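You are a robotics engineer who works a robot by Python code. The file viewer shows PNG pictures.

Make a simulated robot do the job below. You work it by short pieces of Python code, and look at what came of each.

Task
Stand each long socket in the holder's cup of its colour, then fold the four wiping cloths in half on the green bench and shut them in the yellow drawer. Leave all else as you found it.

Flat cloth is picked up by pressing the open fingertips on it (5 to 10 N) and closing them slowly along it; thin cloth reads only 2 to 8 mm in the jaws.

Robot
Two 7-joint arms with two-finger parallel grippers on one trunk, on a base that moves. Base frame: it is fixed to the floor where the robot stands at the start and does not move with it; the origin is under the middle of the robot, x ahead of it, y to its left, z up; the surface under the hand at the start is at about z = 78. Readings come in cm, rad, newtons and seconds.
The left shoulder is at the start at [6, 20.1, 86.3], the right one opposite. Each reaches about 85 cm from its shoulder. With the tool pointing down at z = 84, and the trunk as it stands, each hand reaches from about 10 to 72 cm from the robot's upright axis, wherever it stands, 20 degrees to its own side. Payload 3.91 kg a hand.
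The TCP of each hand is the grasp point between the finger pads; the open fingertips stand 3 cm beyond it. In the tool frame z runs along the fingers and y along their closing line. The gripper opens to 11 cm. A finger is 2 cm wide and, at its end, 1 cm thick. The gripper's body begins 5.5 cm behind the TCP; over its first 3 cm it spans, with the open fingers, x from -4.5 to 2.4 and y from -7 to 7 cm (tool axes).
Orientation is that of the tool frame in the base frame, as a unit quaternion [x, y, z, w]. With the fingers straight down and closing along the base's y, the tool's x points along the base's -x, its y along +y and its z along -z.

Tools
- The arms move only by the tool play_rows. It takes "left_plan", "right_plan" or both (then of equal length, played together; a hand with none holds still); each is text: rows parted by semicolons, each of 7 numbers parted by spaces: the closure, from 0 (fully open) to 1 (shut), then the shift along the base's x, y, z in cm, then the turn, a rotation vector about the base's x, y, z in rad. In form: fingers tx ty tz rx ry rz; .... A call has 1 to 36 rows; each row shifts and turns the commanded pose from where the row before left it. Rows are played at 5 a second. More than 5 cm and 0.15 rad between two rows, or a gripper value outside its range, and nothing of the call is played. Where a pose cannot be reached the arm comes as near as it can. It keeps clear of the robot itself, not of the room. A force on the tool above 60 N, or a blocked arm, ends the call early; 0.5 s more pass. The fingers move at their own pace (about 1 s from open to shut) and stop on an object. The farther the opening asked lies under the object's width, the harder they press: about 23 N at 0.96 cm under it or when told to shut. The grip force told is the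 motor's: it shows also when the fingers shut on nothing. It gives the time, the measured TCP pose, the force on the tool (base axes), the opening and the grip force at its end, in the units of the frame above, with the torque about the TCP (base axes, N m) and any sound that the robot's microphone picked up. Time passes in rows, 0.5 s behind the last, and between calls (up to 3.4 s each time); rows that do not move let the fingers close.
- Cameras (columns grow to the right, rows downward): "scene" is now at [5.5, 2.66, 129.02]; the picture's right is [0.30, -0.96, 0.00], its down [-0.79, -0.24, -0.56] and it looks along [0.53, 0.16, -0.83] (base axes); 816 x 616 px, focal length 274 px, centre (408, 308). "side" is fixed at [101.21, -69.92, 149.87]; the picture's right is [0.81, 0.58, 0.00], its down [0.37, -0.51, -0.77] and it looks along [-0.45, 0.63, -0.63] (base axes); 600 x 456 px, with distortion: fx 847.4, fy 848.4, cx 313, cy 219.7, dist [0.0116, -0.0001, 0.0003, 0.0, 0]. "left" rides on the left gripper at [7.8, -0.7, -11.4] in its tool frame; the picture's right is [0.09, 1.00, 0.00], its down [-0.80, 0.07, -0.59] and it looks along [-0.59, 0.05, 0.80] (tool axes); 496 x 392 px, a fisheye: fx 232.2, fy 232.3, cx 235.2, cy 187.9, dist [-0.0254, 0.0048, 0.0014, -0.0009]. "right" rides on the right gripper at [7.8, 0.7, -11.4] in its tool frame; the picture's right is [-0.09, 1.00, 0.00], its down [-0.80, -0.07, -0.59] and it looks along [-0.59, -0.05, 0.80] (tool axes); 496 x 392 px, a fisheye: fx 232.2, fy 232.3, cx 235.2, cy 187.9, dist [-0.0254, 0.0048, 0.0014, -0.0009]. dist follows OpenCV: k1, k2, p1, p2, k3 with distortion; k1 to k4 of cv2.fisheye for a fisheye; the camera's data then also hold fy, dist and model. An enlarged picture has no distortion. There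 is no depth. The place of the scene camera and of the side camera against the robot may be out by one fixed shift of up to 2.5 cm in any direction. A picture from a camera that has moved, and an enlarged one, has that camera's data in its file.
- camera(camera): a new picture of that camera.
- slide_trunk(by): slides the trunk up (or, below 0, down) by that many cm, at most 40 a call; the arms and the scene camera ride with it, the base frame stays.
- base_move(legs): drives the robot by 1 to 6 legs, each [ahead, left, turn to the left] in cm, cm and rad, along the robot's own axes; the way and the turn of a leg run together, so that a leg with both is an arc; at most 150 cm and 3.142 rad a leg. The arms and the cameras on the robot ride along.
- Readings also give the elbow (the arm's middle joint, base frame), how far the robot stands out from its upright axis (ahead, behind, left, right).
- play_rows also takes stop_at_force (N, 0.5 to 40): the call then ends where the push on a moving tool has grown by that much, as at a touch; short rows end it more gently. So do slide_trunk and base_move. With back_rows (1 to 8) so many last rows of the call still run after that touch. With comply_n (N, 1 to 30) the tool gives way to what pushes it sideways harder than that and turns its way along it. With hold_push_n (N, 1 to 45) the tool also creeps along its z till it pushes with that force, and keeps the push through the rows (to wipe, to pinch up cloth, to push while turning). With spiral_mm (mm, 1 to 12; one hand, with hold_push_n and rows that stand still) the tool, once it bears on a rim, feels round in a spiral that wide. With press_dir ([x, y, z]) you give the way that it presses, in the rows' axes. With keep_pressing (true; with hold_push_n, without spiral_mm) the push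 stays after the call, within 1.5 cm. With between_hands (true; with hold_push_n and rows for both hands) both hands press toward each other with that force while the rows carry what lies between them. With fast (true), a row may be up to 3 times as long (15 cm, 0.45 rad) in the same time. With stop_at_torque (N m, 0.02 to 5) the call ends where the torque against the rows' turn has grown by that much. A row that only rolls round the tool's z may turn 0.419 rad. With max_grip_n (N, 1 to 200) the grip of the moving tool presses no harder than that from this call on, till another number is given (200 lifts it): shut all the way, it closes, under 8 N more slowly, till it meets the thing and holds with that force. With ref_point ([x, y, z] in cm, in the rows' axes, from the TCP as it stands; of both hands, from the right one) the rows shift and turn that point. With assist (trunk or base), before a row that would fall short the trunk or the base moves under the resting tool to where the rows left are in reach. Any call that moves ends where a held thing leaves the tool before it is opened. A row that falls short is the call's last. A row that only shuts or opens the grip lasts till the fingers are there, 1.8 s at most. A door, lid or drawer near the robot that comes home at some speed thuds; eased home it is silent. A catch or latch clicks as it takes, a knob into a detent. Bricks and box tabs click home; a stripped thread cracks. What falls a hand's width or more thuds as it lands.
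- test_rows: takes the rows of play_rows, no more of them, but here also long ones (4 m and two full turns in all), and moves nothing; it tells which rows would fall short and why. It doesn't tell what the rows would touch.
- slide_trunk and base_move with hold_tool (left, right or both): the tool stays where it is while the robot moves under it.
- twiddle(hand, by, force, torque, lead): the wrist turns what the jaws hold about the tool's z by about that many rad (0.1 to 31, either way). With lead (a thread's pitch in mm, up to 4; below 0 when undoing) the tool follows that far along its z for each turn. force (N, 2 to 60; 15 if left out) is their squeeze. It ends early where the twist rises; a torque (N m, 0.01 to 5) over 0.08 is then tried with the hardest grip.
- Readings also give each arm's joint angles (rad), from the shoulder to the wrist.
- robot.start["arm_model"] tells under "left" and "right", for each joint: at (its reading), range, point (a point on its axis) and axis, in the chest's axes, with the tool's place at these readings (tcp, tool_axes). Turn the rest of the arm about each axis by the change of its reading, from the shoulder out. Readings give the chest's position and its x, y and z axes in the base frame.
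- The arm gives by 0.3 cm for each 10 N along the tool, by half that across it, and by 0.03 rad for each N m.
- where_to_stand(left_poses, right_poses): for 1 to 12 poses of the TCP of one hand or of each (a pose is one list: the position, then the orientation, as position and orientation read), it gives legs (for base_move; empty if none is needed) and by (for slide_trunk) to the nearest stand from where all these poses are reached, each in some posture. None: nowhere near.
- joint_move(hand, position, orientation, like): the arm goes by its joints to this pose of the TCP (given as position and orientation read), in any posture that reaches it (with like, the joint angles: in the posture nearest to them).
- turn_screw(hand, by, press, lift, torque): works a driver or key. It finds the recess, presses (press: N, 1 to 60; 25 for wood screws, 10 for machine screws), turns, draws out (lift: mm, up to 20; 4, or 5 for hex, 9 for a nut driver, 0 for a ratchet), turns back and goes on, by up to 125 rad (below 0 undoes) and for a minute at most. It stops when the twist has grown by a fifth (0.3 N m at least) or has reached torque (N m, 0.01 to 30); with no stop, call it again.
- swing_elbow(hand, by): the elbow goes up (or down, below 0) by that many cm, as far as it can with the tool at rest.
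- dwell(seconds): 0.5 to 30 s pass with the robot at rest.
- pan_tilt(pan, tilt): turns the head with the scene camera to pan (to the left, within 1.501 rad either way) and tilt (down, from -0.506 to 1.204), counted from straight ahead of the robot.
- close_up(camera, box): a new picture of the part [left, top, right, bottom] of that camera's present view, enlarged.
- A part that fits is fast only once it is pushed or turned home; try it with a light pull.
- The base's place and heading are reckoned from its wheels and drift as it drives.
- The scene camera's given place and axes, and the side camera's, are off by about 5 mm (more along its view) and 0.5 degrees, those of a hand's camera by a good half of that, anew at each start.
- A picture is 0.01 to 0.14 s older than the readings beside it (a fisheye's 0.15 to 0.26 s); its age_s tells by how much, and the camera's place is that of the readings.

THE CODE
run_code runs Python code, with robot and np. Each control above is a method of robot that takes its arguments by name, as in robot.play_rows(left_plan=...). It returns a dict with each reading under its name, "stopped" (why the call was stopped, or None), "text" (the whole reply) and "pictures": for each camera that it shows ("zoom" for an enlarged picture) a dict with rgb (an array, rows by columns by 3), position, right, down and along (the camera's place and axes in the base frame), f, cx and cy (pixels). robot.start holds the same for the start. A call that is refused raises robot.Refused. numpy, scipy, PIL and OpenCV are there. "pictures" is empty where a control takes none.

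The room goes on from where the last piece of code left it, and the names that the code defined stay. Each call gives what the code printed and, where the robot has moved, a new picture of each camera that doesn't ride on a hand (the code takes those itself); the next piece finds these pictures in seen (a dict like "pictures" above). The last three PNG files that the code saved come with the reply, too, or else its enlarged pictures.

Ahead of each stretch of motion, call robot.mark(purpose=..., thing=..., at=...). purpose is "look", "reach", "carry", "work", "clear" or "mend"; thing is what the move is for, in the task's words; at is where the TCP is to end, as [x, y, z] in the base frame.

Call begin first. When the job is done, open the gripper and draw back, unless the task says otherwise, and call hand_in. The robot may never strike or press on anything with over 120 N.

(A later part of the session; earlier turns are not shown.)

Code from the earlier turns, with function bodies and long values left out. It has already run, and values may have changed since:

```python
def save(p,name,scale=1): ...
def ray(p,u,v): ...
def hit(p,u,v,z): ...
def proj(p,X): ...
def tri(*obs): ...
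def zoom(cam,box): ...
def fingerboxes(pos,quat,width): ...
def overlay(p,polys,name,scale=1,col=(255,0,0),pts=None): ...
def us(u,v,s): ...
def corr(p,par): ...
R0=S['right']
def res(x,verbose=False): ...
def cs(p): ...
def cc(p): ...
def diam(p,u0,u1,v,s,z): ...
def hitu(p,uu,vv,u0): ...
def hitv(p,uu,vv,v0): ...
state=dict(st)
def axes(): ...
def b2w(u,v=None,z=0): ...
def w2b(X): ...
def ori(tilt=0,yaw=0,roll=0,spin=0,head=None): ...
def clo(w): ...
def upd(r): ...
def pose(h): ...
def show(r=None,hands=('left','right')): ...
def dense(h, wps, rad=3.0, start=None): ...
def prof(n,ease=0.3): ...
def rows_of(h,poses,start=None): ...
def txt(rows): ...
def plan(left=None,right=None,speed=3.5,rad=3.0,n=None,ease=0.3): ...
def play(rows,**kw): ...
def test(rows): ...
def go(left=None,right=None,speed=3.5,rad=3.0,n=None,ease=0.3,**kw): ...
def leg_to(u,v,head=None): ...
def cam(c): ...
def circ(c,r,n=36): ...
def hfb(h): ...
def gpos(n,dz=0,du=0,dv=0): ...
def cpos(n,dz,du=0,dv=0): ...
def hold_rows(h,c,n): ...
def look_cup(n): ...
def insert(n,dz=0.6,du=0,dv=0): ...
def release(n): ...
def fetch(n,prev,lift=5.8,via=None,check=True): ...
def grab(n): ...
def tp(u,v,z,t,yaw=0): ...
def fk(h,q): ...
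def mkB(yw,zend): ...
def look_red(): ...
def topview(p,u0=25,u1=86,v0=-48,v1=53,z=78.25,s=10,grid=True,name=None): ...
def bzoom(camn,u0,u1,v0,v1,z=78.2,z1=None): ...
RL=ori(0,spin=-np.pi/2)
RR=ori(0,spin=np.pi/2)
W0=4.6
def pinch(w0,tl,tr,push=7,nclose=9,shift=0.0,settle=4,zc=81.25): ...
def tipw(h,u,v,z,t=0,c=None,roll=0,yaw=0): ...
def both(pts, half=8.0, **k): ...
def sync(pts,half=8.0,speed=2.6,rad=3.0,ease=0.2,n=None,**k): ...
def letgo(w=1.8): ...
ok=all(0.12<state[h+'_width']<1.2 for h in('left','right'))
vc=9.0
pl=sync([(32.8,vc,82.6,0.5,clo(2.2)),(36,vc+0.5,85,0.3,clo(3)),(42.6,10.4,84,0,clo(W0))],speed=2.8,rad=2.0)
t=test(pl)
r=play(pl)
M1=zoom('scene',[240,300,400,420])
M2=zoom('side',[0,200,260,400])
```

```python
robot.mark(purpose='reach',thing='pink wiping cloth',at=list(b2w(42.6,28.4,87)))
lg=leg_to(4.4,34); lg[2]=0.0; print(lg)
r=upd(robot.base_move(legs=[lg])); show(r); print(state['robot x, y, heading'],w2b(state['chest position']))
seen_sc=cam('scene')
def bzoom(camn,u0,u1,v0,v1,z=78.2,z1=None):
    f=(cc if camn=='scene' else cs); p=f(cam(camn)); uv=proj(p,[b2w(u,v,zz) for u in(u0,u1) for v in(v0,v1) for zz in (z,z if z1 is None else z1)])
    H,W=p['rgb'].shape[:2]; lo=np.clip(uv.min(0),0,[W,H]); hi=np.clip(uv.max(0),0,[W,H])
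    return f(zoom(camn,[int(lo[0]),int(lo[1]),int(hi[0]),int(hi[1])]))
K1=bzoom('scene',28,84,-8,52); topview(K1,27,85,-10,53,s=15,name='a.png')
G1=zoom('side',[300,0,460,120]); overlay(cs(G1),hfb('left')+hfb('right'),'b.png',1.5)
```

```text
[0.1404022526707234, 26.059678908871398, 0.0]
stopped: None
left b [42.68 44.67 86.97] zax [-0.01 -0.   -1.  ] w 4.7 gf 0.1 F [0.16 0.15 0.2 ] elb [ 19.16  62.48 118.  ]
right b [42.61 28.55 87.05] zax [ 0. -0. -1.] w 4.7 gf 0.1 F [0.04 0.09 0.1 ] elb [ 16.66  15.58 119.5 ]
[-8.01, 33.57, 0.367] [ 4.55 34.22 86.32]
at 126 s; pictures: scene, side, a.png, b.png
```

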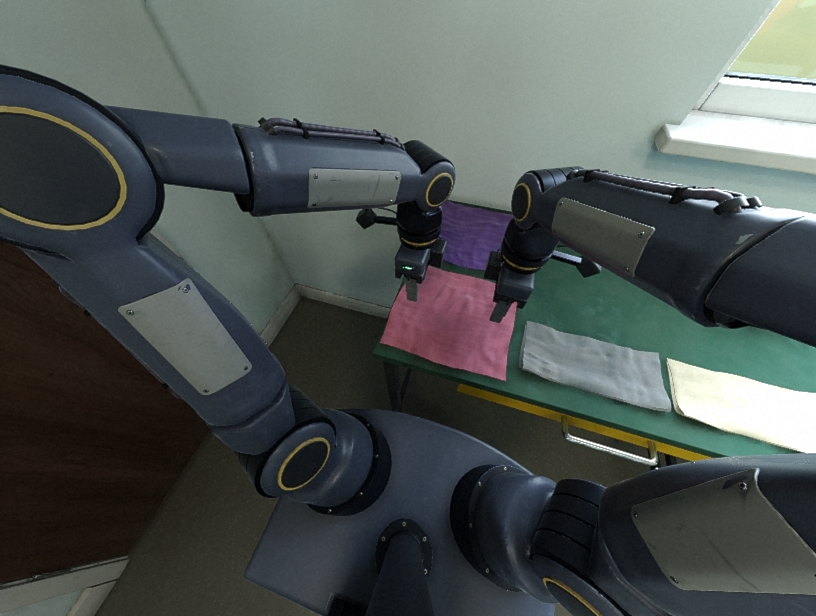

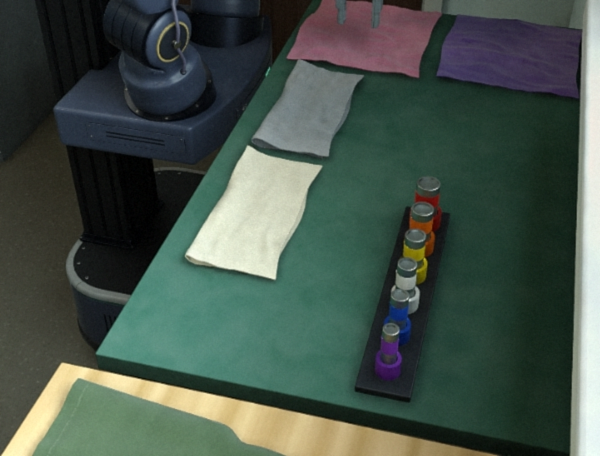

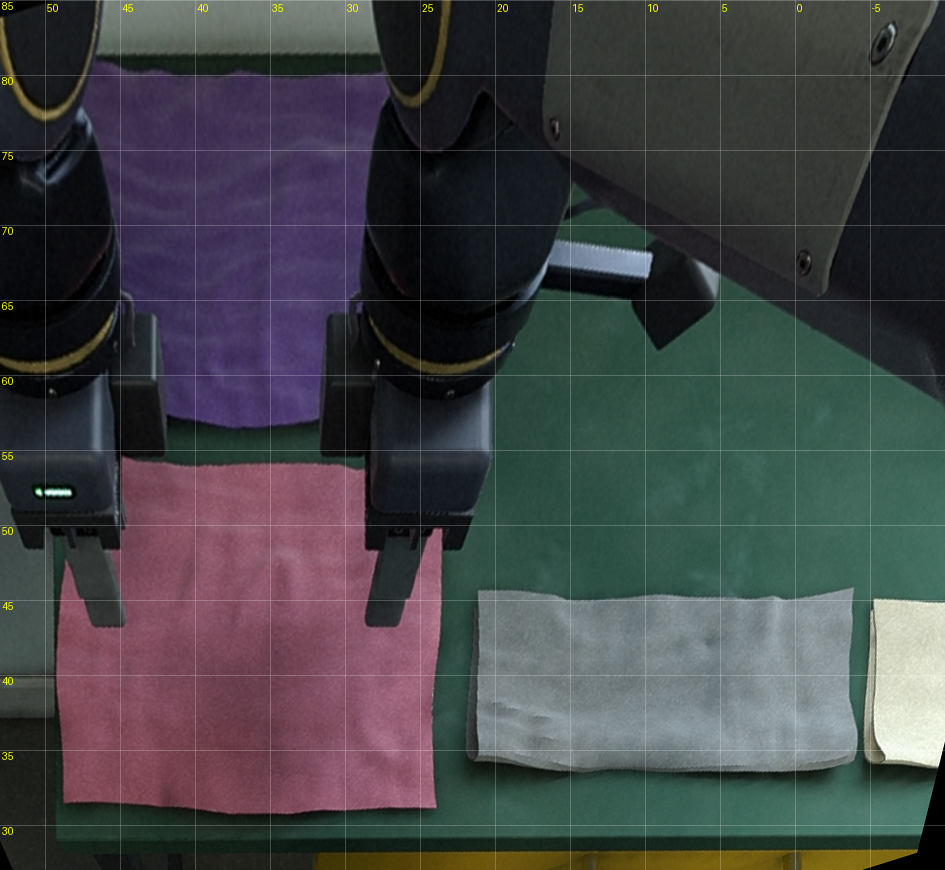

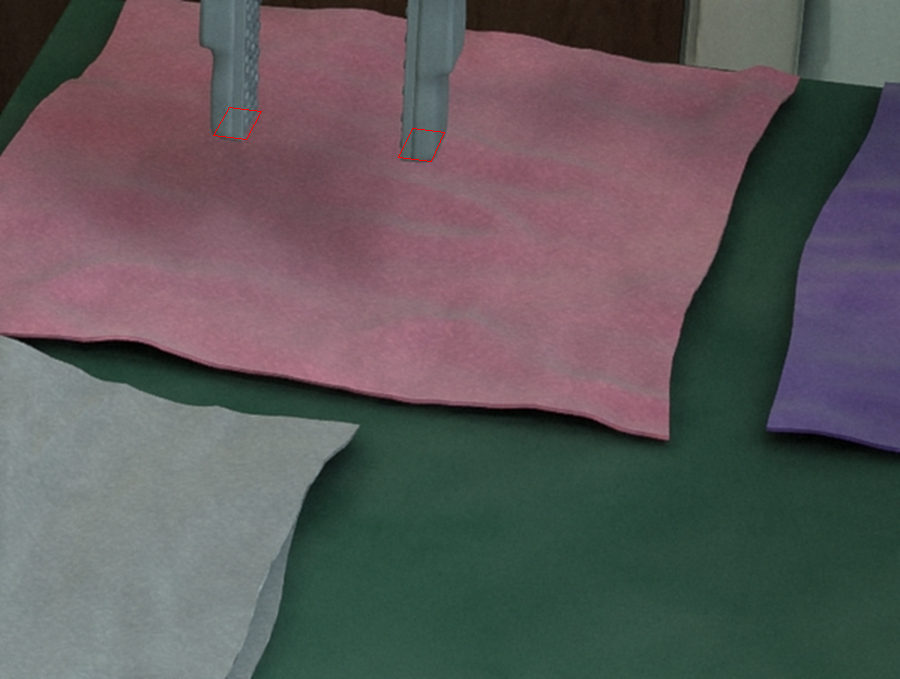

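```python
robot.mark(purpose='reach',thing='pink wiping cloth',at=list(b2w(42.5,28.5,81.9)))
r=go(left=[(b2w(42.75,44.5,81.9),RL,None)],right=[(b2w(42.5,28.5,81.9),RR,None)],n=4)
robot.mark(purpose='work',thing='pink wiping cloth',at=list(b2w(42.5,28.5,81.2)))
r=pinch(W0,(42.75,44.5),(42.5,28.5),settle=3)
save(zoom('right',[150,60,330,190]),'a.png',1.4); save(zoom('left',[150,60,330,190]),'b.png',1.4)
ok=all(0.12<state[h+'_width']<1.2 for h in('left','right'))
if ok:
    pl=sync([(42.7,36.4,85,0,1),(45.5,36.1,90.3,0,1),(50,35.8,90.5,0,1)],speed=1.7,rad=2.5)
    for h in pl: pl[h]=[[1,0,0,0,0,0,0]]*1+pl[h]
    t=test(pl); print(t)
    if 'every row' in t:
        robot.mark(purpose='work',thing='pink wiping cloth',at=list(b2w(50,27.8,93.5)))
        r=play(pl); show(r)
        save(zoom('scene',[385,200,575,340]),'c.png',1.2)
```

```text
stopped: None
left b [42.77 44.46 81.14] zax [ 0. -0. -1.] w 0.25 gf 9.0 F [ 0.98 -0.8   6.7 ] elb [ 21.72  61.61 117.4 ]
right b [42.56 28.56 81.11] zax [-0.  0. -1.] w 0.23 gf 22.9 F [0.05 0.41 6.7 ] elb [ 18.86  17.42 118.9 ]
every row is in reach
stopped: None
left b [50.03 43.83 93.2 ] zax [-0.  0. -1.] w 0.23 gf 8.6 F [-0.02 -2.02 -0.1 ] elb [ 23.6   60.35 116.9 ]
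right b [50.06 27.82 93.17] zax [-0.01 -0.   -1.  ] w 0.23 gf 22.7 F [-0.16  2.1  -0.1 ] elb [ 20.86  17.61 118.3 ]
at 141 s; pictures: scene, side, a.png, b.png, c.png
```

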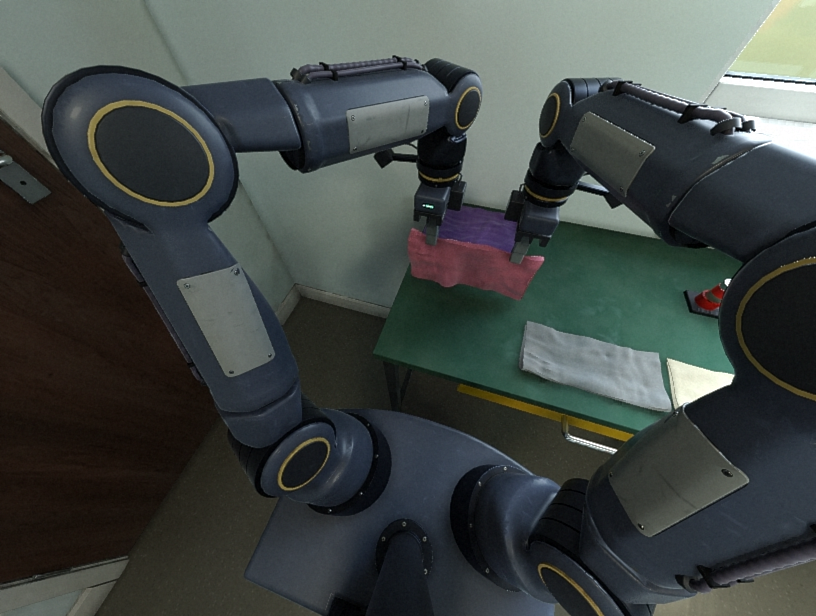

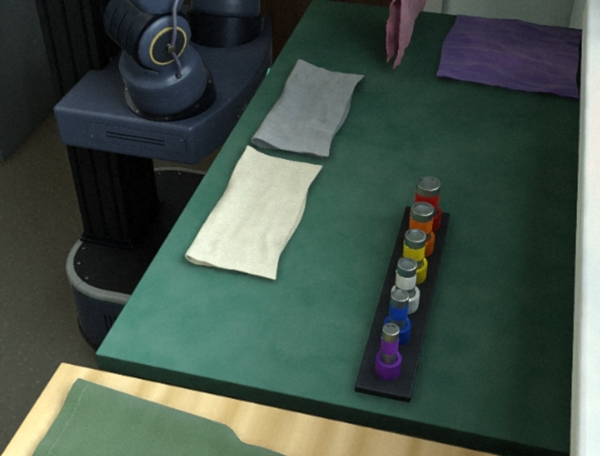

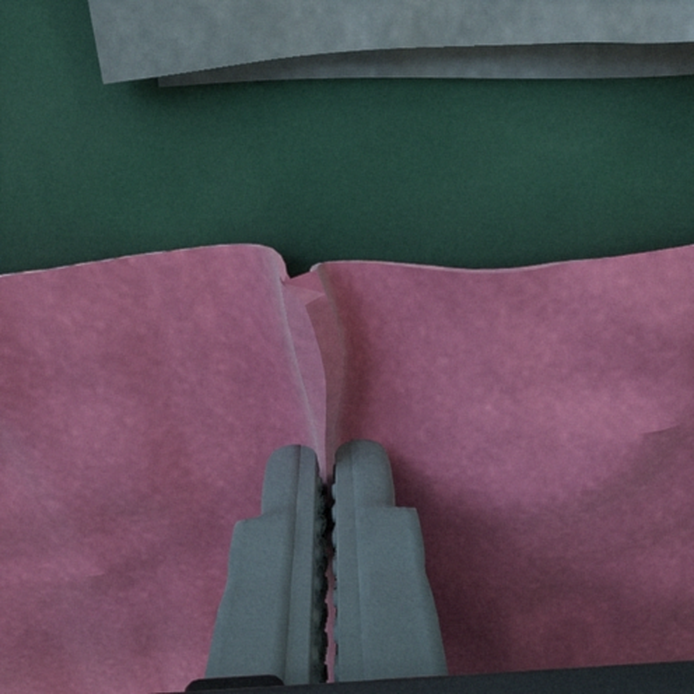

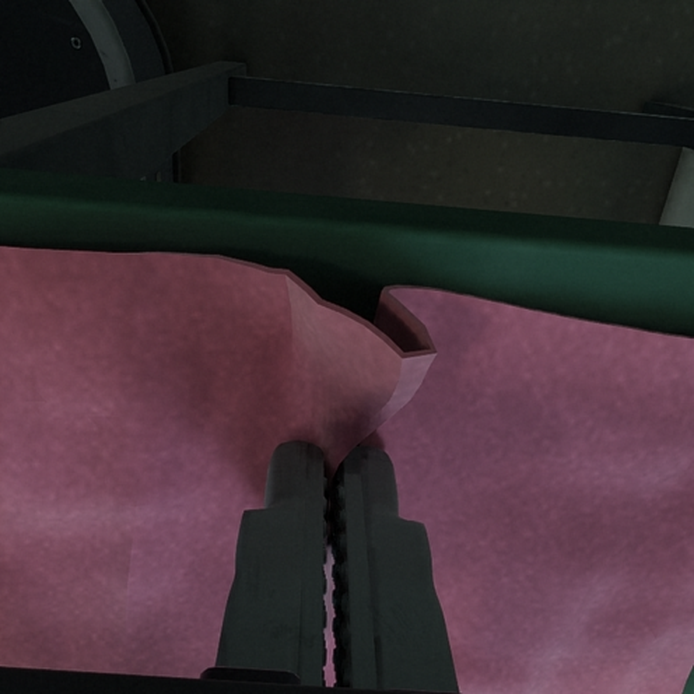

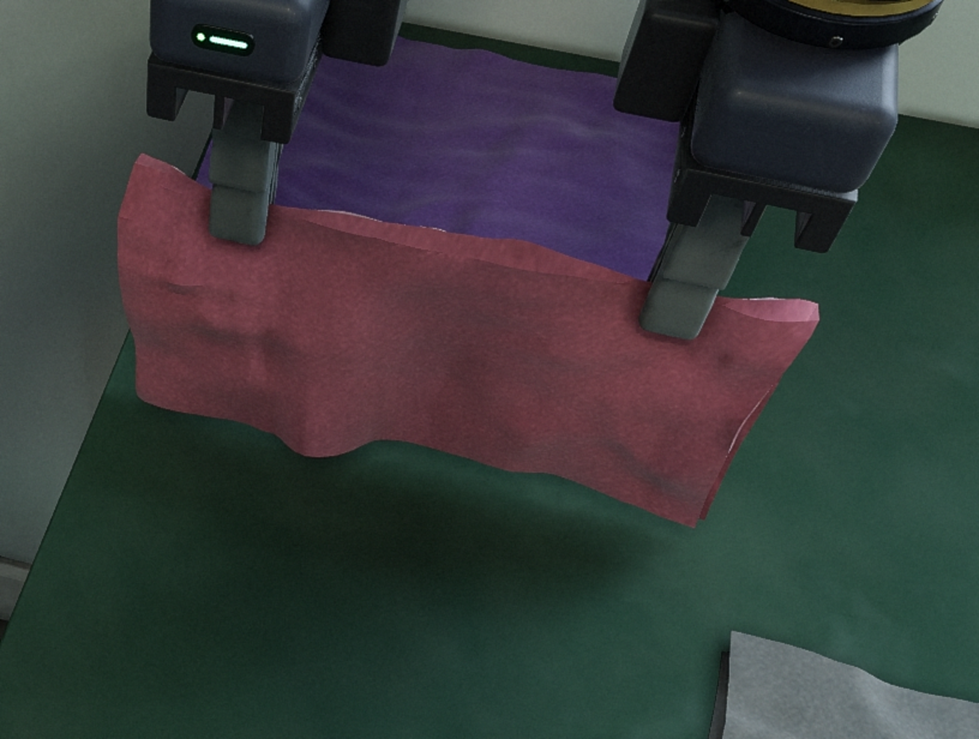

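```python
vc=35.7
pl=sync([(49.3,vc,88.6,0.08,1),(46.7,vc,86.5,0.22,1),(35.2,vc,79.4,0.55,1)],half=7.87,speed=2.0,rad=2.0); t=test(pl); print(t); assert 'every row' in t
robot.mark(purpose='work',thing='pink wiping cloth',at=list(tipw('right',35.2,vc-8,79.4,0.55)[0]))
r=play(pl); show(r)
robot.mark(purpose='clear',thing='pink wiping cloth',at=list(tipw('right',32.8,vc-8,82.6,0.5)[0]))
letgo()
pts=[(32.8,vc,82.6,0.5,clo(2.2)),(39,vc,85.5,0.3,clo(3)),(58,36.3,85,0.05,clo(W0)),(68.6,36.5,82.3,0,None),(68.6,36.5,79.0,0,None)]
pl=sync(pts,speed=3.4,rad=2.5); t=test(pl); print(t); assert 'every row' in t
robot.mark(purpose='reach',thing='purple wiping cloth',at=list(b2w(68.5,28.5,82)))
r=play(pl); show(r)
save(zoom('side',[260,0,420,120]),'a.png',1.5)
topview(bzoom('scene',28,56,-8,52),27,58,-10,53,s=15,name='b.png')
```

```text
every row is in reach
stopped: None
left b [33.55 43.6  82.04] zax [ 0.52  0.   -0.85] w 0.23 gf 8.8 F [0.69 0.7  2.  ] elb [ 10.91  65.52 118.2 ]
right b [33.57 27.78 81.96] zax [ 0.53 -0.   -0.85] w 0.23 gf 23.4 F [ 0.13  0.06 -0.2 ] elb [  9.4    8.08 119.6 ]
every row is in reach
stopped: None
left b [68.69 44.55 82.01] zax [-0.01 -0.   -1.  ] w 4.55 gf 0.1 F [0.11 0.28 0.1 ] elb [ 38.83  54.   104.6 ]
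right b [68.63 28.48 81.97] zax [-0. -0. -1.] w 4.58 gf 0.0 F [-0.19  0.07 -0.3 ] elb [ 37.74  22.83 104.3 ]
at 150 s; pictures: scene, side, a.png, b.png
```

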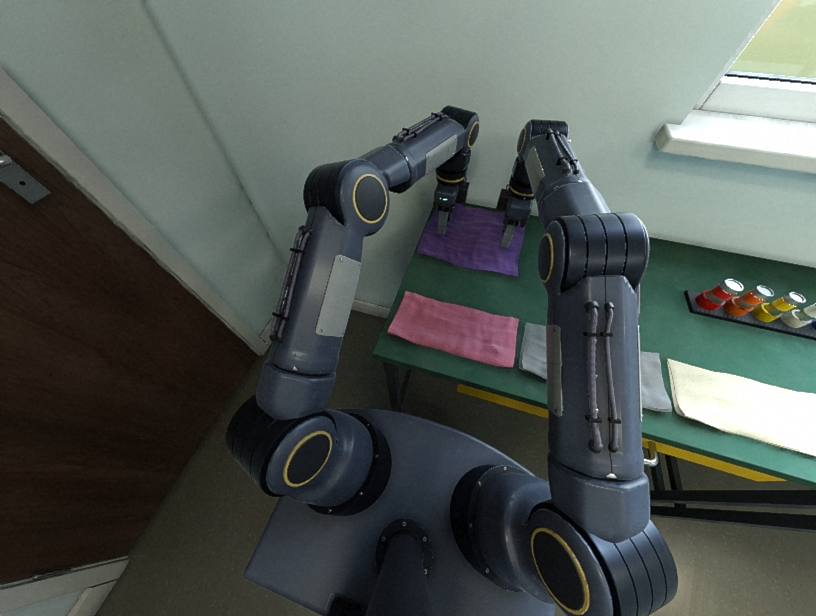

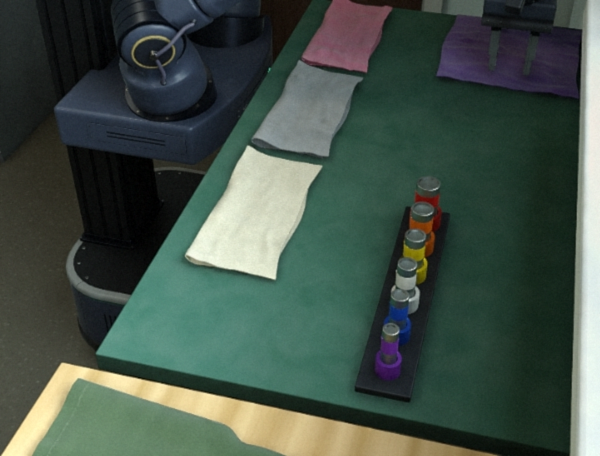

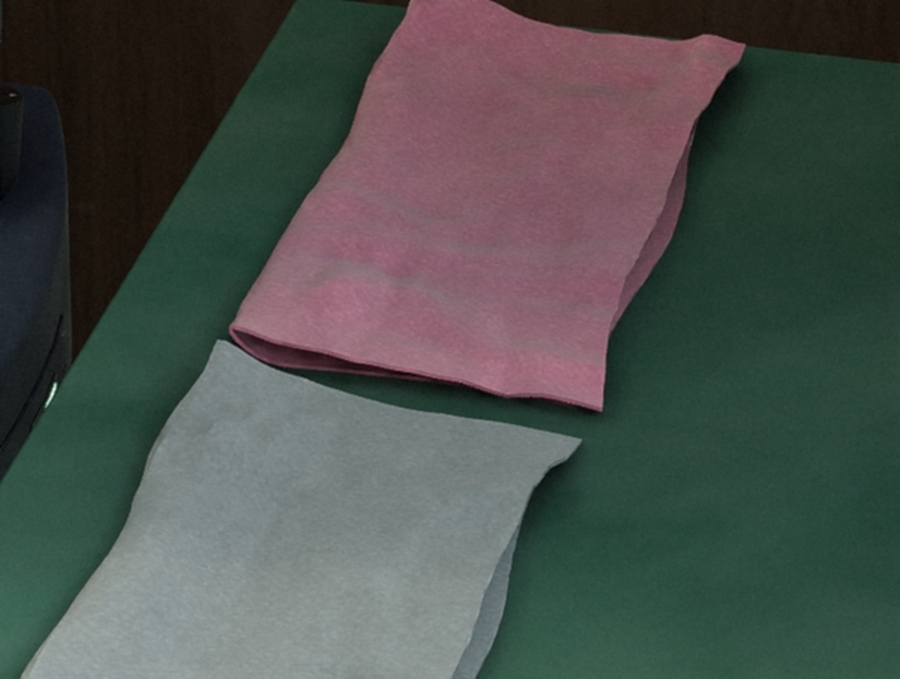

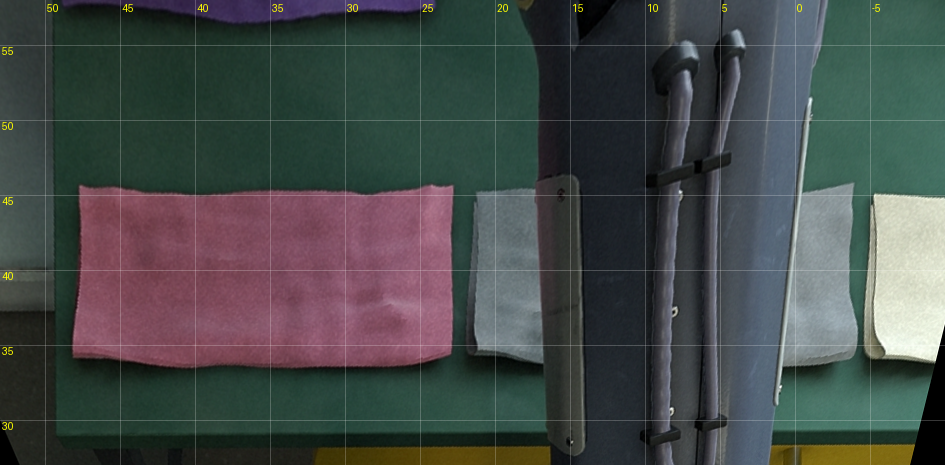

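```python
def pinch(w0,tl,tr,push=7,nclose=8,shift=0.0,settle=3,zc=81.25):
    rows={}
    for h,t in(('left',tl),('right',tr)):
        if t is None: continue
        p,R=pose(h); d=b2w(t[0],t[1],zc)-p; rv=((RL if h=='left' else RR)*R.inv()).as_rotvec() if len(t)<3 else (t[2]*R.inv()).as_rotvec()
        rr=[[clo(w0),*(d*k),*(rv*k)] for k in(0.6,0.4)]+[[clo(w0),0,0,0,0,0,0]]*settle
        su=axes()[0]*shift/nclose
        ws=list(np.linspace(w0,1.3,nclose)[1:])+[0]
        rr+=[[clo(w),*su,0,0,0] for w in ws]+[[1,0,0,0,0,0,0]]*2
        rows[h]=rr
    r=play(rows,hold_push_n=push); show(r); return r
robot.mark(purpose='work',thing='purple wiping cloth',at=list(b2w(68.5,28.6,81.2)))
r=pinch(W0,(68.75,44.6),(68.5,28.6))
save(zoom('right',[150,60,330,190]),'a.png',1.4); save(zoom('left',[150,60,330,190]),'b.png',1.4)
ok=all(0.12<state[h+'_width']<1.2 for h in('left','right'))
if ok:
    pl=sync([(68.3,36.6,82,0.03,1),(65,35,90.8,0.17,1)],half=7.92,speed=1.6)
    for h in pl: pl[h]=[[1,0,0,0,0,0,0]]*1+pl[h]
    t=test(pl); print(t)
    if 'every row' in t:
        robot.mark(purpose='work',thing='purple wiping cloth',at=list(b2w(64.5,27,93.7)))
        r=play(pl); show(r)
        save(zoom('scene',[400,160,580,295]),'c.png',1.2)
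```

```text
stopped: None
left b [68.76 44.53 81.15] zax [ 0.01 -0.   -1.  ] w 0.23 gf 23.1 F [ 0.56 -1.07  7.4 ] elb [ 38.87  54.09 104.6 ]
right b [68.38 28.62 81.08] zax [ 0.  0. -1.] w 0.23 gf 22.5 F [-1.85 -0.36  7.3 ] elb [ 37.55  22.91 104.49]
every row is in reach
stopped: None
left b [64.45 42.95 93.37] zax [ 0.17  0.01 -0.99] w 0.23 gf 22.9 F [0.26 0.12 0.6 ] elb [ 32.2   55.14 112.2 ]
right b [64.59 27.07 93.5 ] zax [ 0.16 -0.   -0.99] w 0.23 gf 22.6 F [-0.04 -0.09 -0.1 ] elb [ 30.37  20.94 112.8 ]
at 161 s; pictures: scene, side, a.png, b.png, c.png
```

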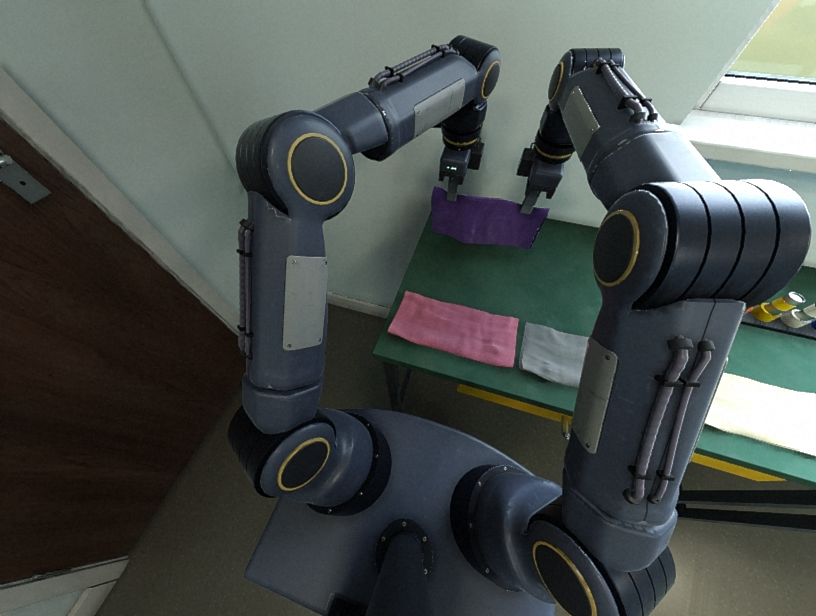

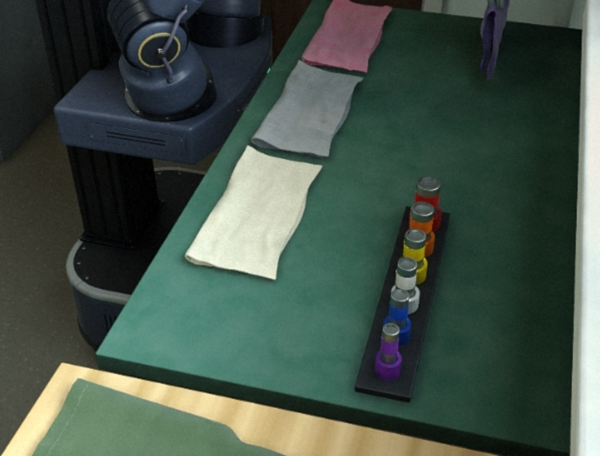

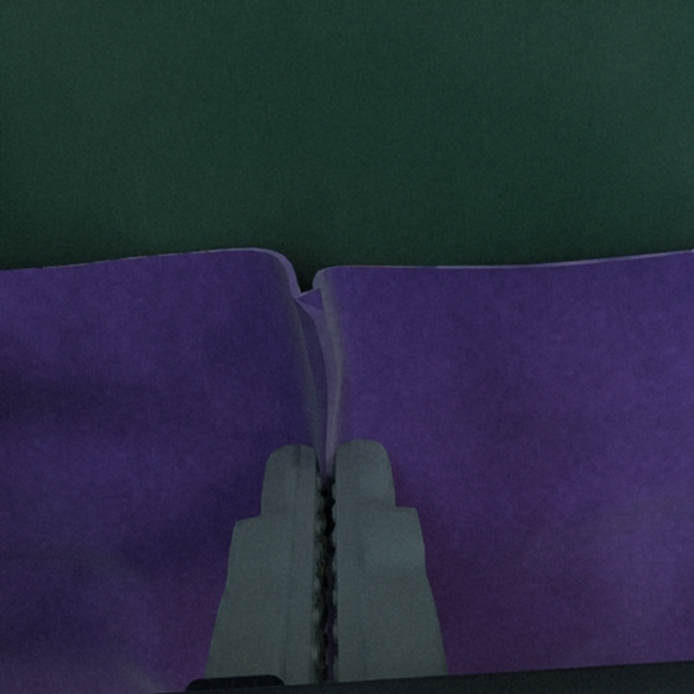

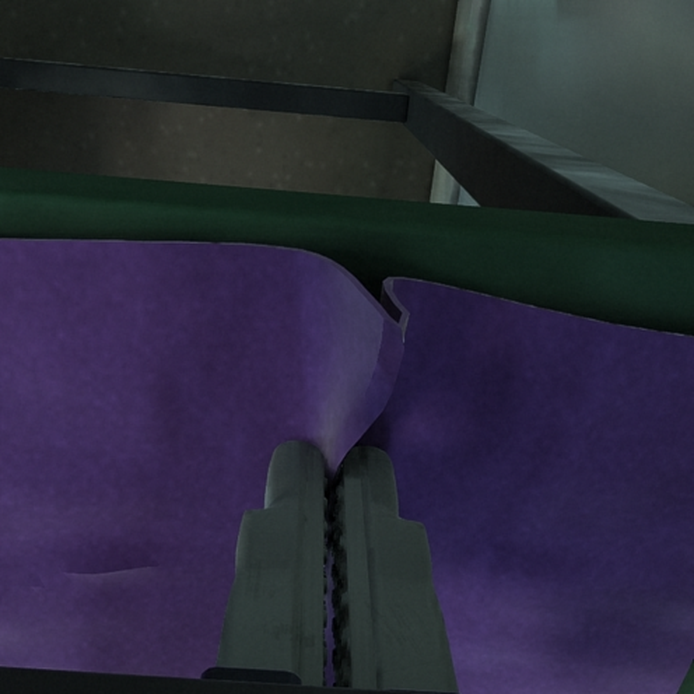

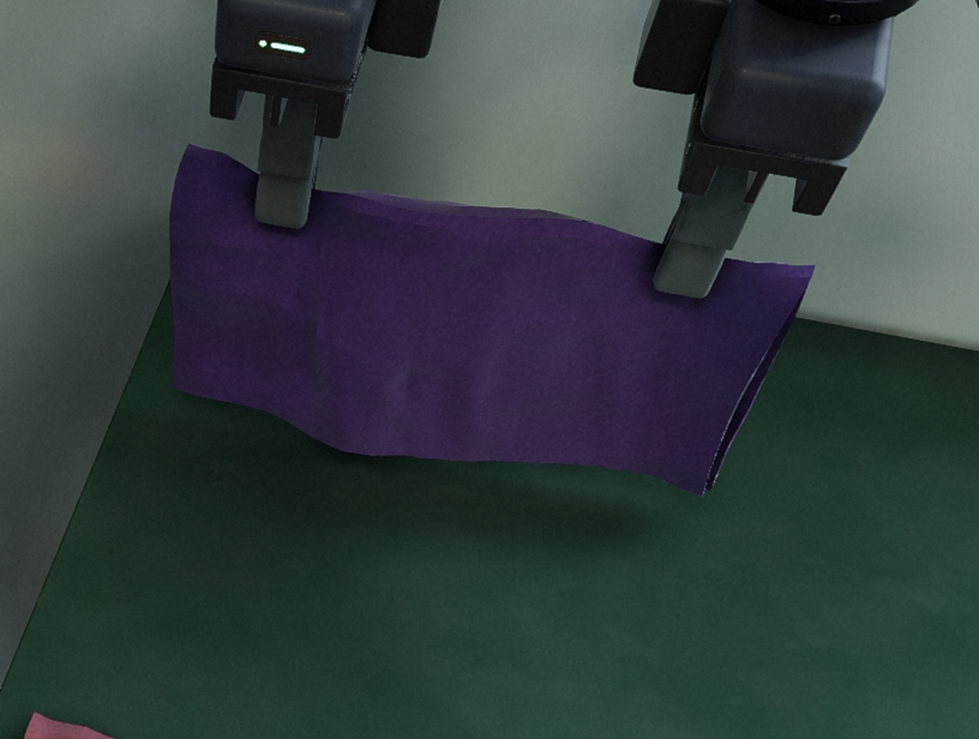

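```python
vc=11.5
pl=sync([(63.3,vc+4,90.7,0.3,1),(62.6,vc,88.9,0.33,1),(60,vc,86.5,0.38,1),(48.7,vc,79.4,0.55,1)],half=7.92,speed=2.2,rad=2.0); t=test(pl); print(t); assert 'every row' in t
robot.mark(purpose='work',thing='purple wiping cloth',at=list(tipw('right',48.7,vc-8,79.4,0.55)[0]))
r=play(pl); show(r)
wl=[tipw('left',46.3,vc+8,82.8,0.52,clo(2.2)),tipw('left',45,vc+14,86,0.4,clo(3)),tipw('left',52,50,86,0.15,clo(4.6))]
wr=[tipw('right',46.3,vc-8,82.8,0.52,clo(2.2)),tipw('right',44,vc-4,85,0.6,clo(3)),tipw('right',44,26.6,84,0.75,clo(4.0))]
robot.mark(purpose='clear',thing='purple wiping cloth',at=list(wr[-1][0]))
letgo()
pl=plan(wl,wr,speed=3.2,rad=2.0,ease=0.2); t=test(pl); print(t); assert 'every row' in t
r=play(pl); show(r)
save(zoom('side',[170,0,500,290]),'a.png',1.6)
topview(bzoom('scene',28,64,-8,52),27,64,-10,53,s=15,name='b.png')
N1=zoom('scene',[540,390,700,500]); save(N1,'c.png',1.1)
```

```text
every row is in reach
stopped: None
left b [47.14 19.52 81.98] zax [ 0.52  0.   -0.85] w 0.23 gf 23.1 F [0.57 0.64 2.  ] elb [ 22.44  42.49 115.6 ]
right b [46.99  3.59 81.95] zax [ 0.53  0.   -0.85] w 0.23 gf 22.4 F [ 0.06 -0.13 -0.3 ] elb [ 11.17   2.9  118.2 ]
every row is in reach
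stopped: None
left b [51.55 49.98 88.92] zax [ 0.15 -0.   -0.99] w 4.5 gf 0.0 F [0.2  0.24 0.6 ] elb [ 20.57  61.4  117.8 ]
right b [41.98 26.57 86.19] zax [ 0.68 -0.   -0.73] w 3.9 gf 0.0 F [-0.26 -0.12 -0.2 ] elb [ 13.16   5.57 119.  ]
at 173 s; pictures: scene, side, a.png, b.png, c.png
```

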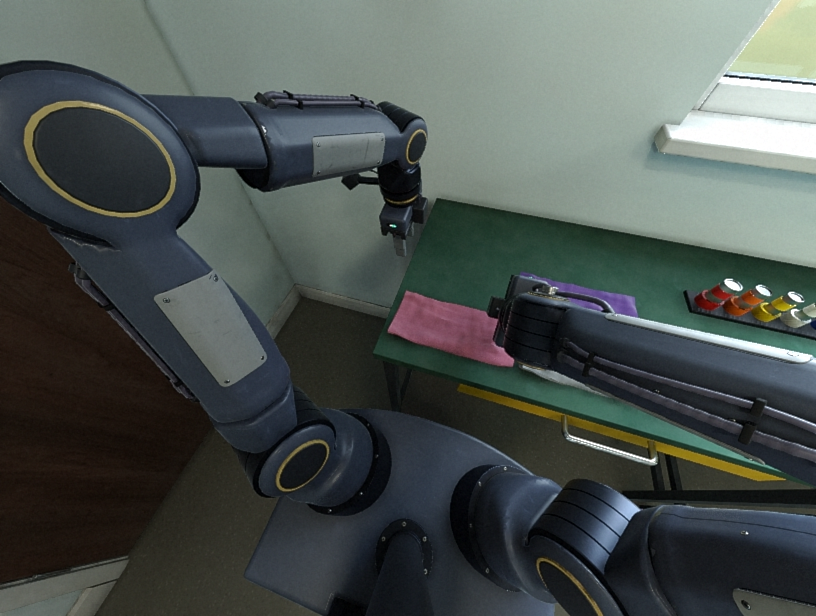

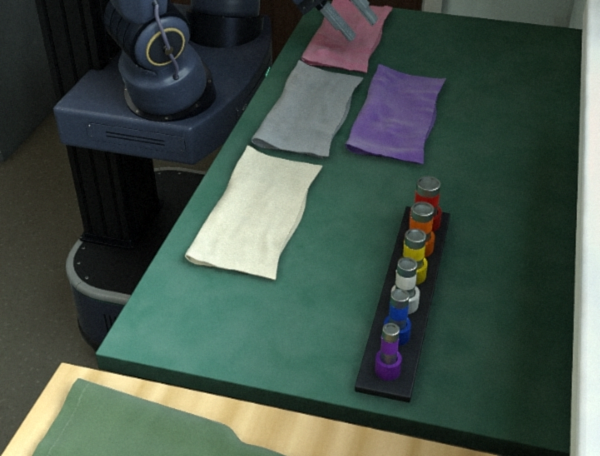

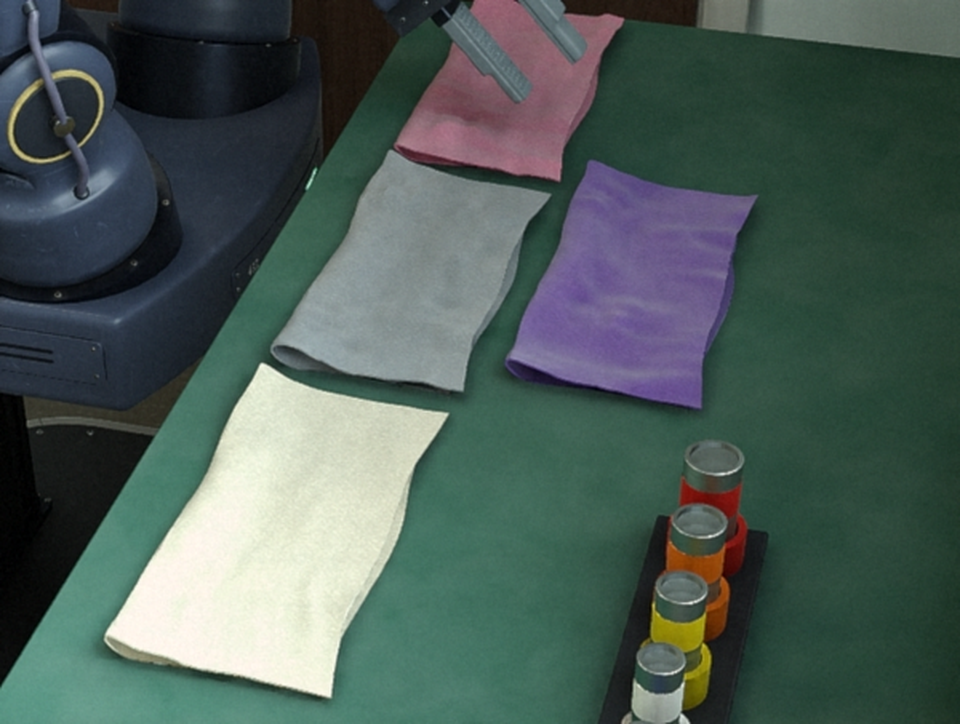

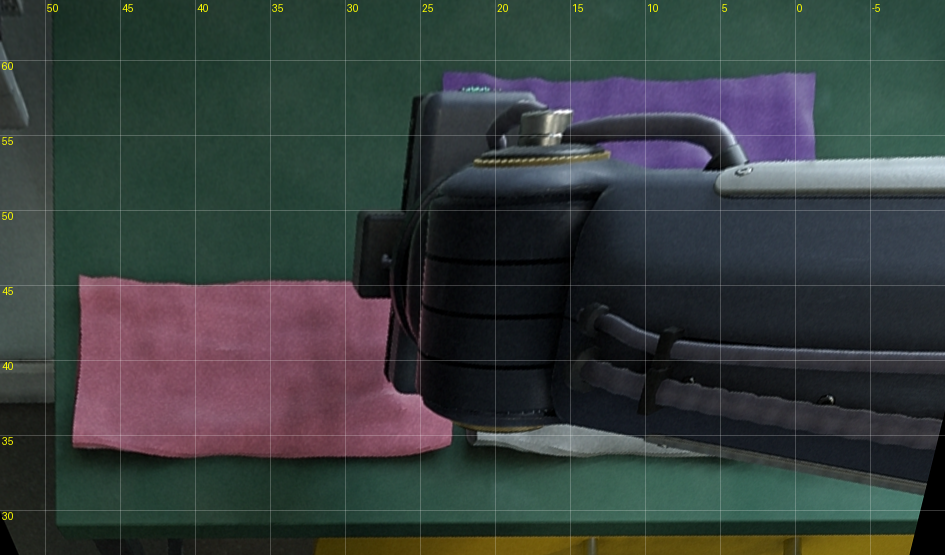

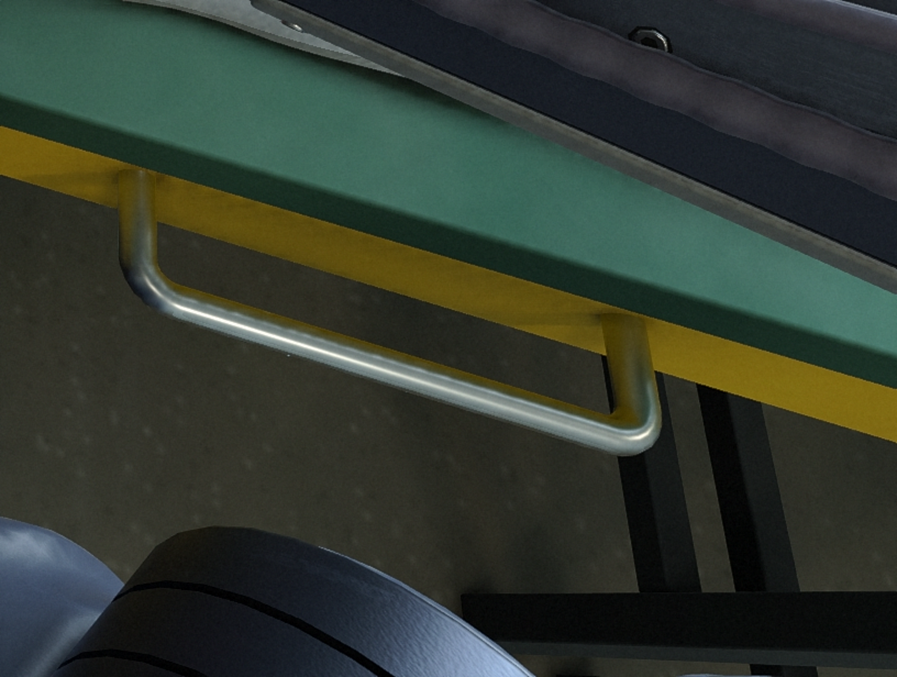

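```python
sd=cs(cam('side')); scn=cc(cam('scene'))
foot=[np.array([b2w(u,v,0) for u,v in [(-48,-17),(-48,35),(-24,60),(28,60),(28,8),(5,-17)]])]
print('side corners on floor',[w2b(hit(sd,*q,0))[:2] for q in [(0,100),(0,160),(0,300),(0,440),(22,135)]])
print('scene bottom on floor',[w2b(hit(scn,*q,0))[:2] for q in [(0,615),(130,556),(240,615),(815,615)]])
def bright(p,g=0.55):
    q=dict(p); q['rgb']=(255*(p['rgb']/255.)**g).astype(np.uint8); return q
overlay(bright(sd),foot,'a.png',1.5); overlay(bright(scn),foot,'b.png',1.1); overlay(bright(cam('left')),foot,'c.png',2)
```

```text
side corners on floor [array([-96.35, 110.98]), array([-77.51,  79.42]), array([-45.02,  25.03]), array([-22.56, -12.48]), array([-78.18,  93.62])]
scene bottom on floor [array([-60.59, 150.47]), array([-37.06, 122.73]), array([-37.61,  77.34]), array([ 17.55, -98.17])]
at 173 s; pictures: a.png, b.png, c.png
```

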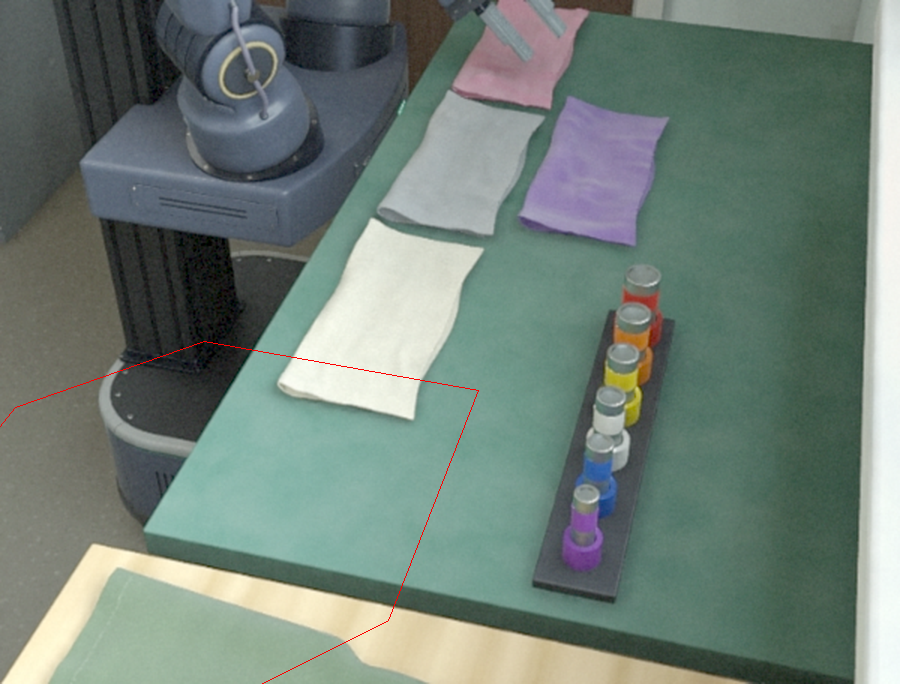

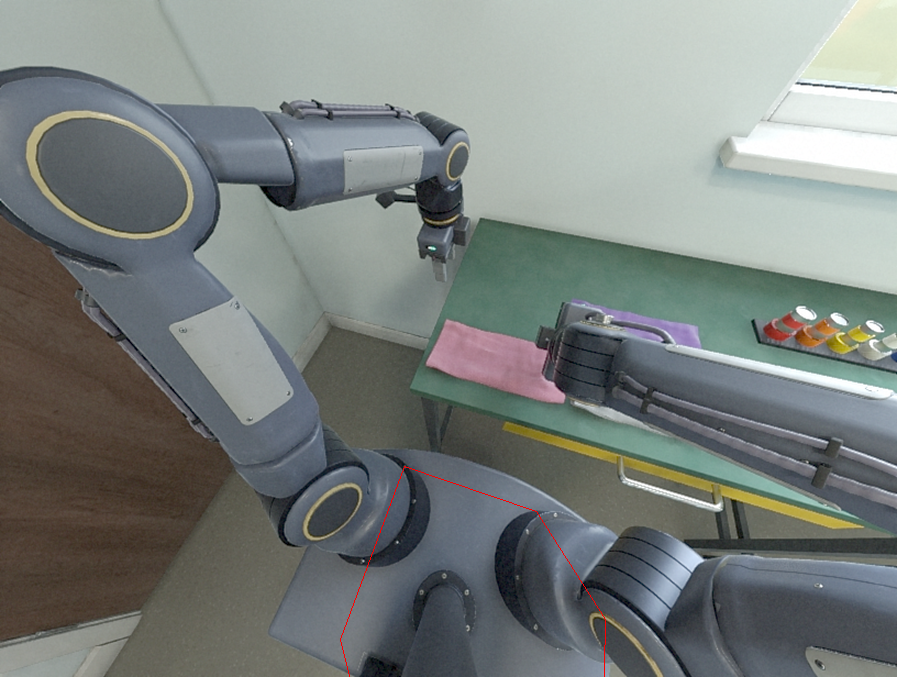

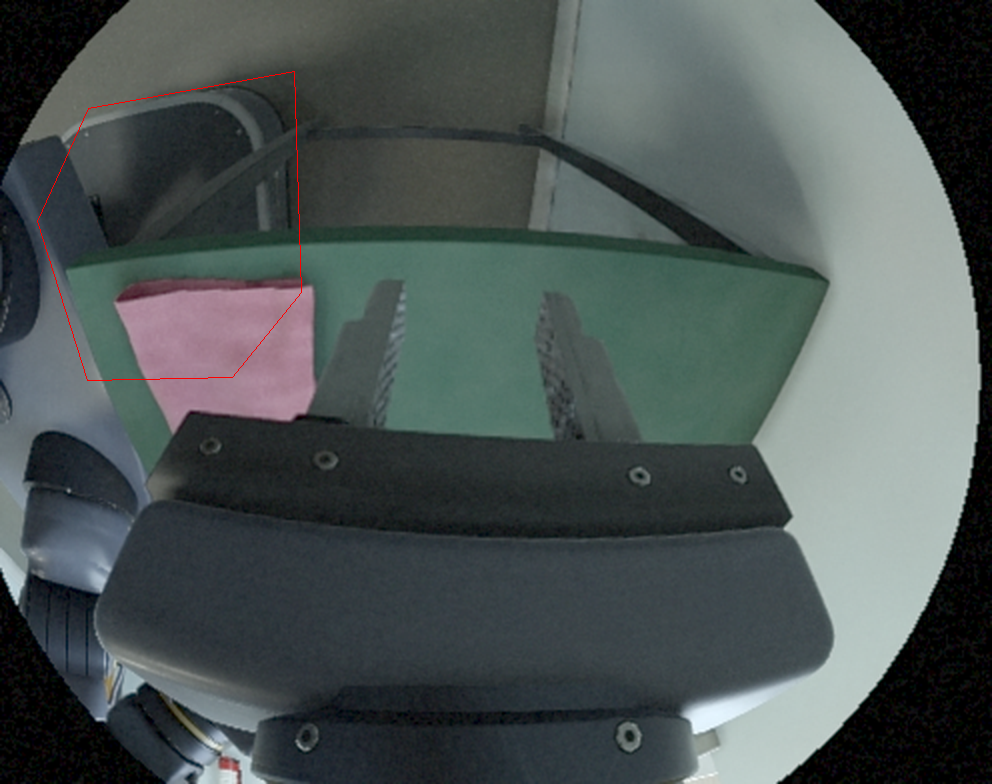

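```python
robot.mark(purpose='reach',thing='yellow drawer',at=list(b2w(18.5,1.4,86.2)))
lg=leg_to(-19,9); lg[2]=0.0; print(lg)
r=upd(robot.base_move(legs=[lg])); show(r); print(state['robot x, y, heading'],w2b(state['chest position']))
K1=bzoom('scene',20,64,-34,52); topview(K1,20,64,-35,53,s=11,name='a.png')
N2=bzoom('scene',24,33,-14,16,z=64,z1=78); save(N2,'b.png',1.1)
Nr=cam('right'); save(Nr,'c.png',2)
```

```text
[-23.529245186678033, -25.203527313674783, 0.0]
stopped: None
left b [28.28 25.35 88.92] zax [ 0.15 -0.   -0.99] w 4.5 gf 0.2 F [0.52 0.23 0.6 ] elb [ -2.78  36.71 117.8 ]
right b [18.69  1.94 86.18] zax [ 0.68 -0.   -0.73] w 3.9 gf 0.0 F [-0.04 -0.09 -0.2 ] elb [-10.1  -19.16 118.9 ]
[-21.28, 1.94, 0.37] [-18.74   9.54  86.33]
at 175 s; pictures: scene, side, a.png, b.png, c.png
```

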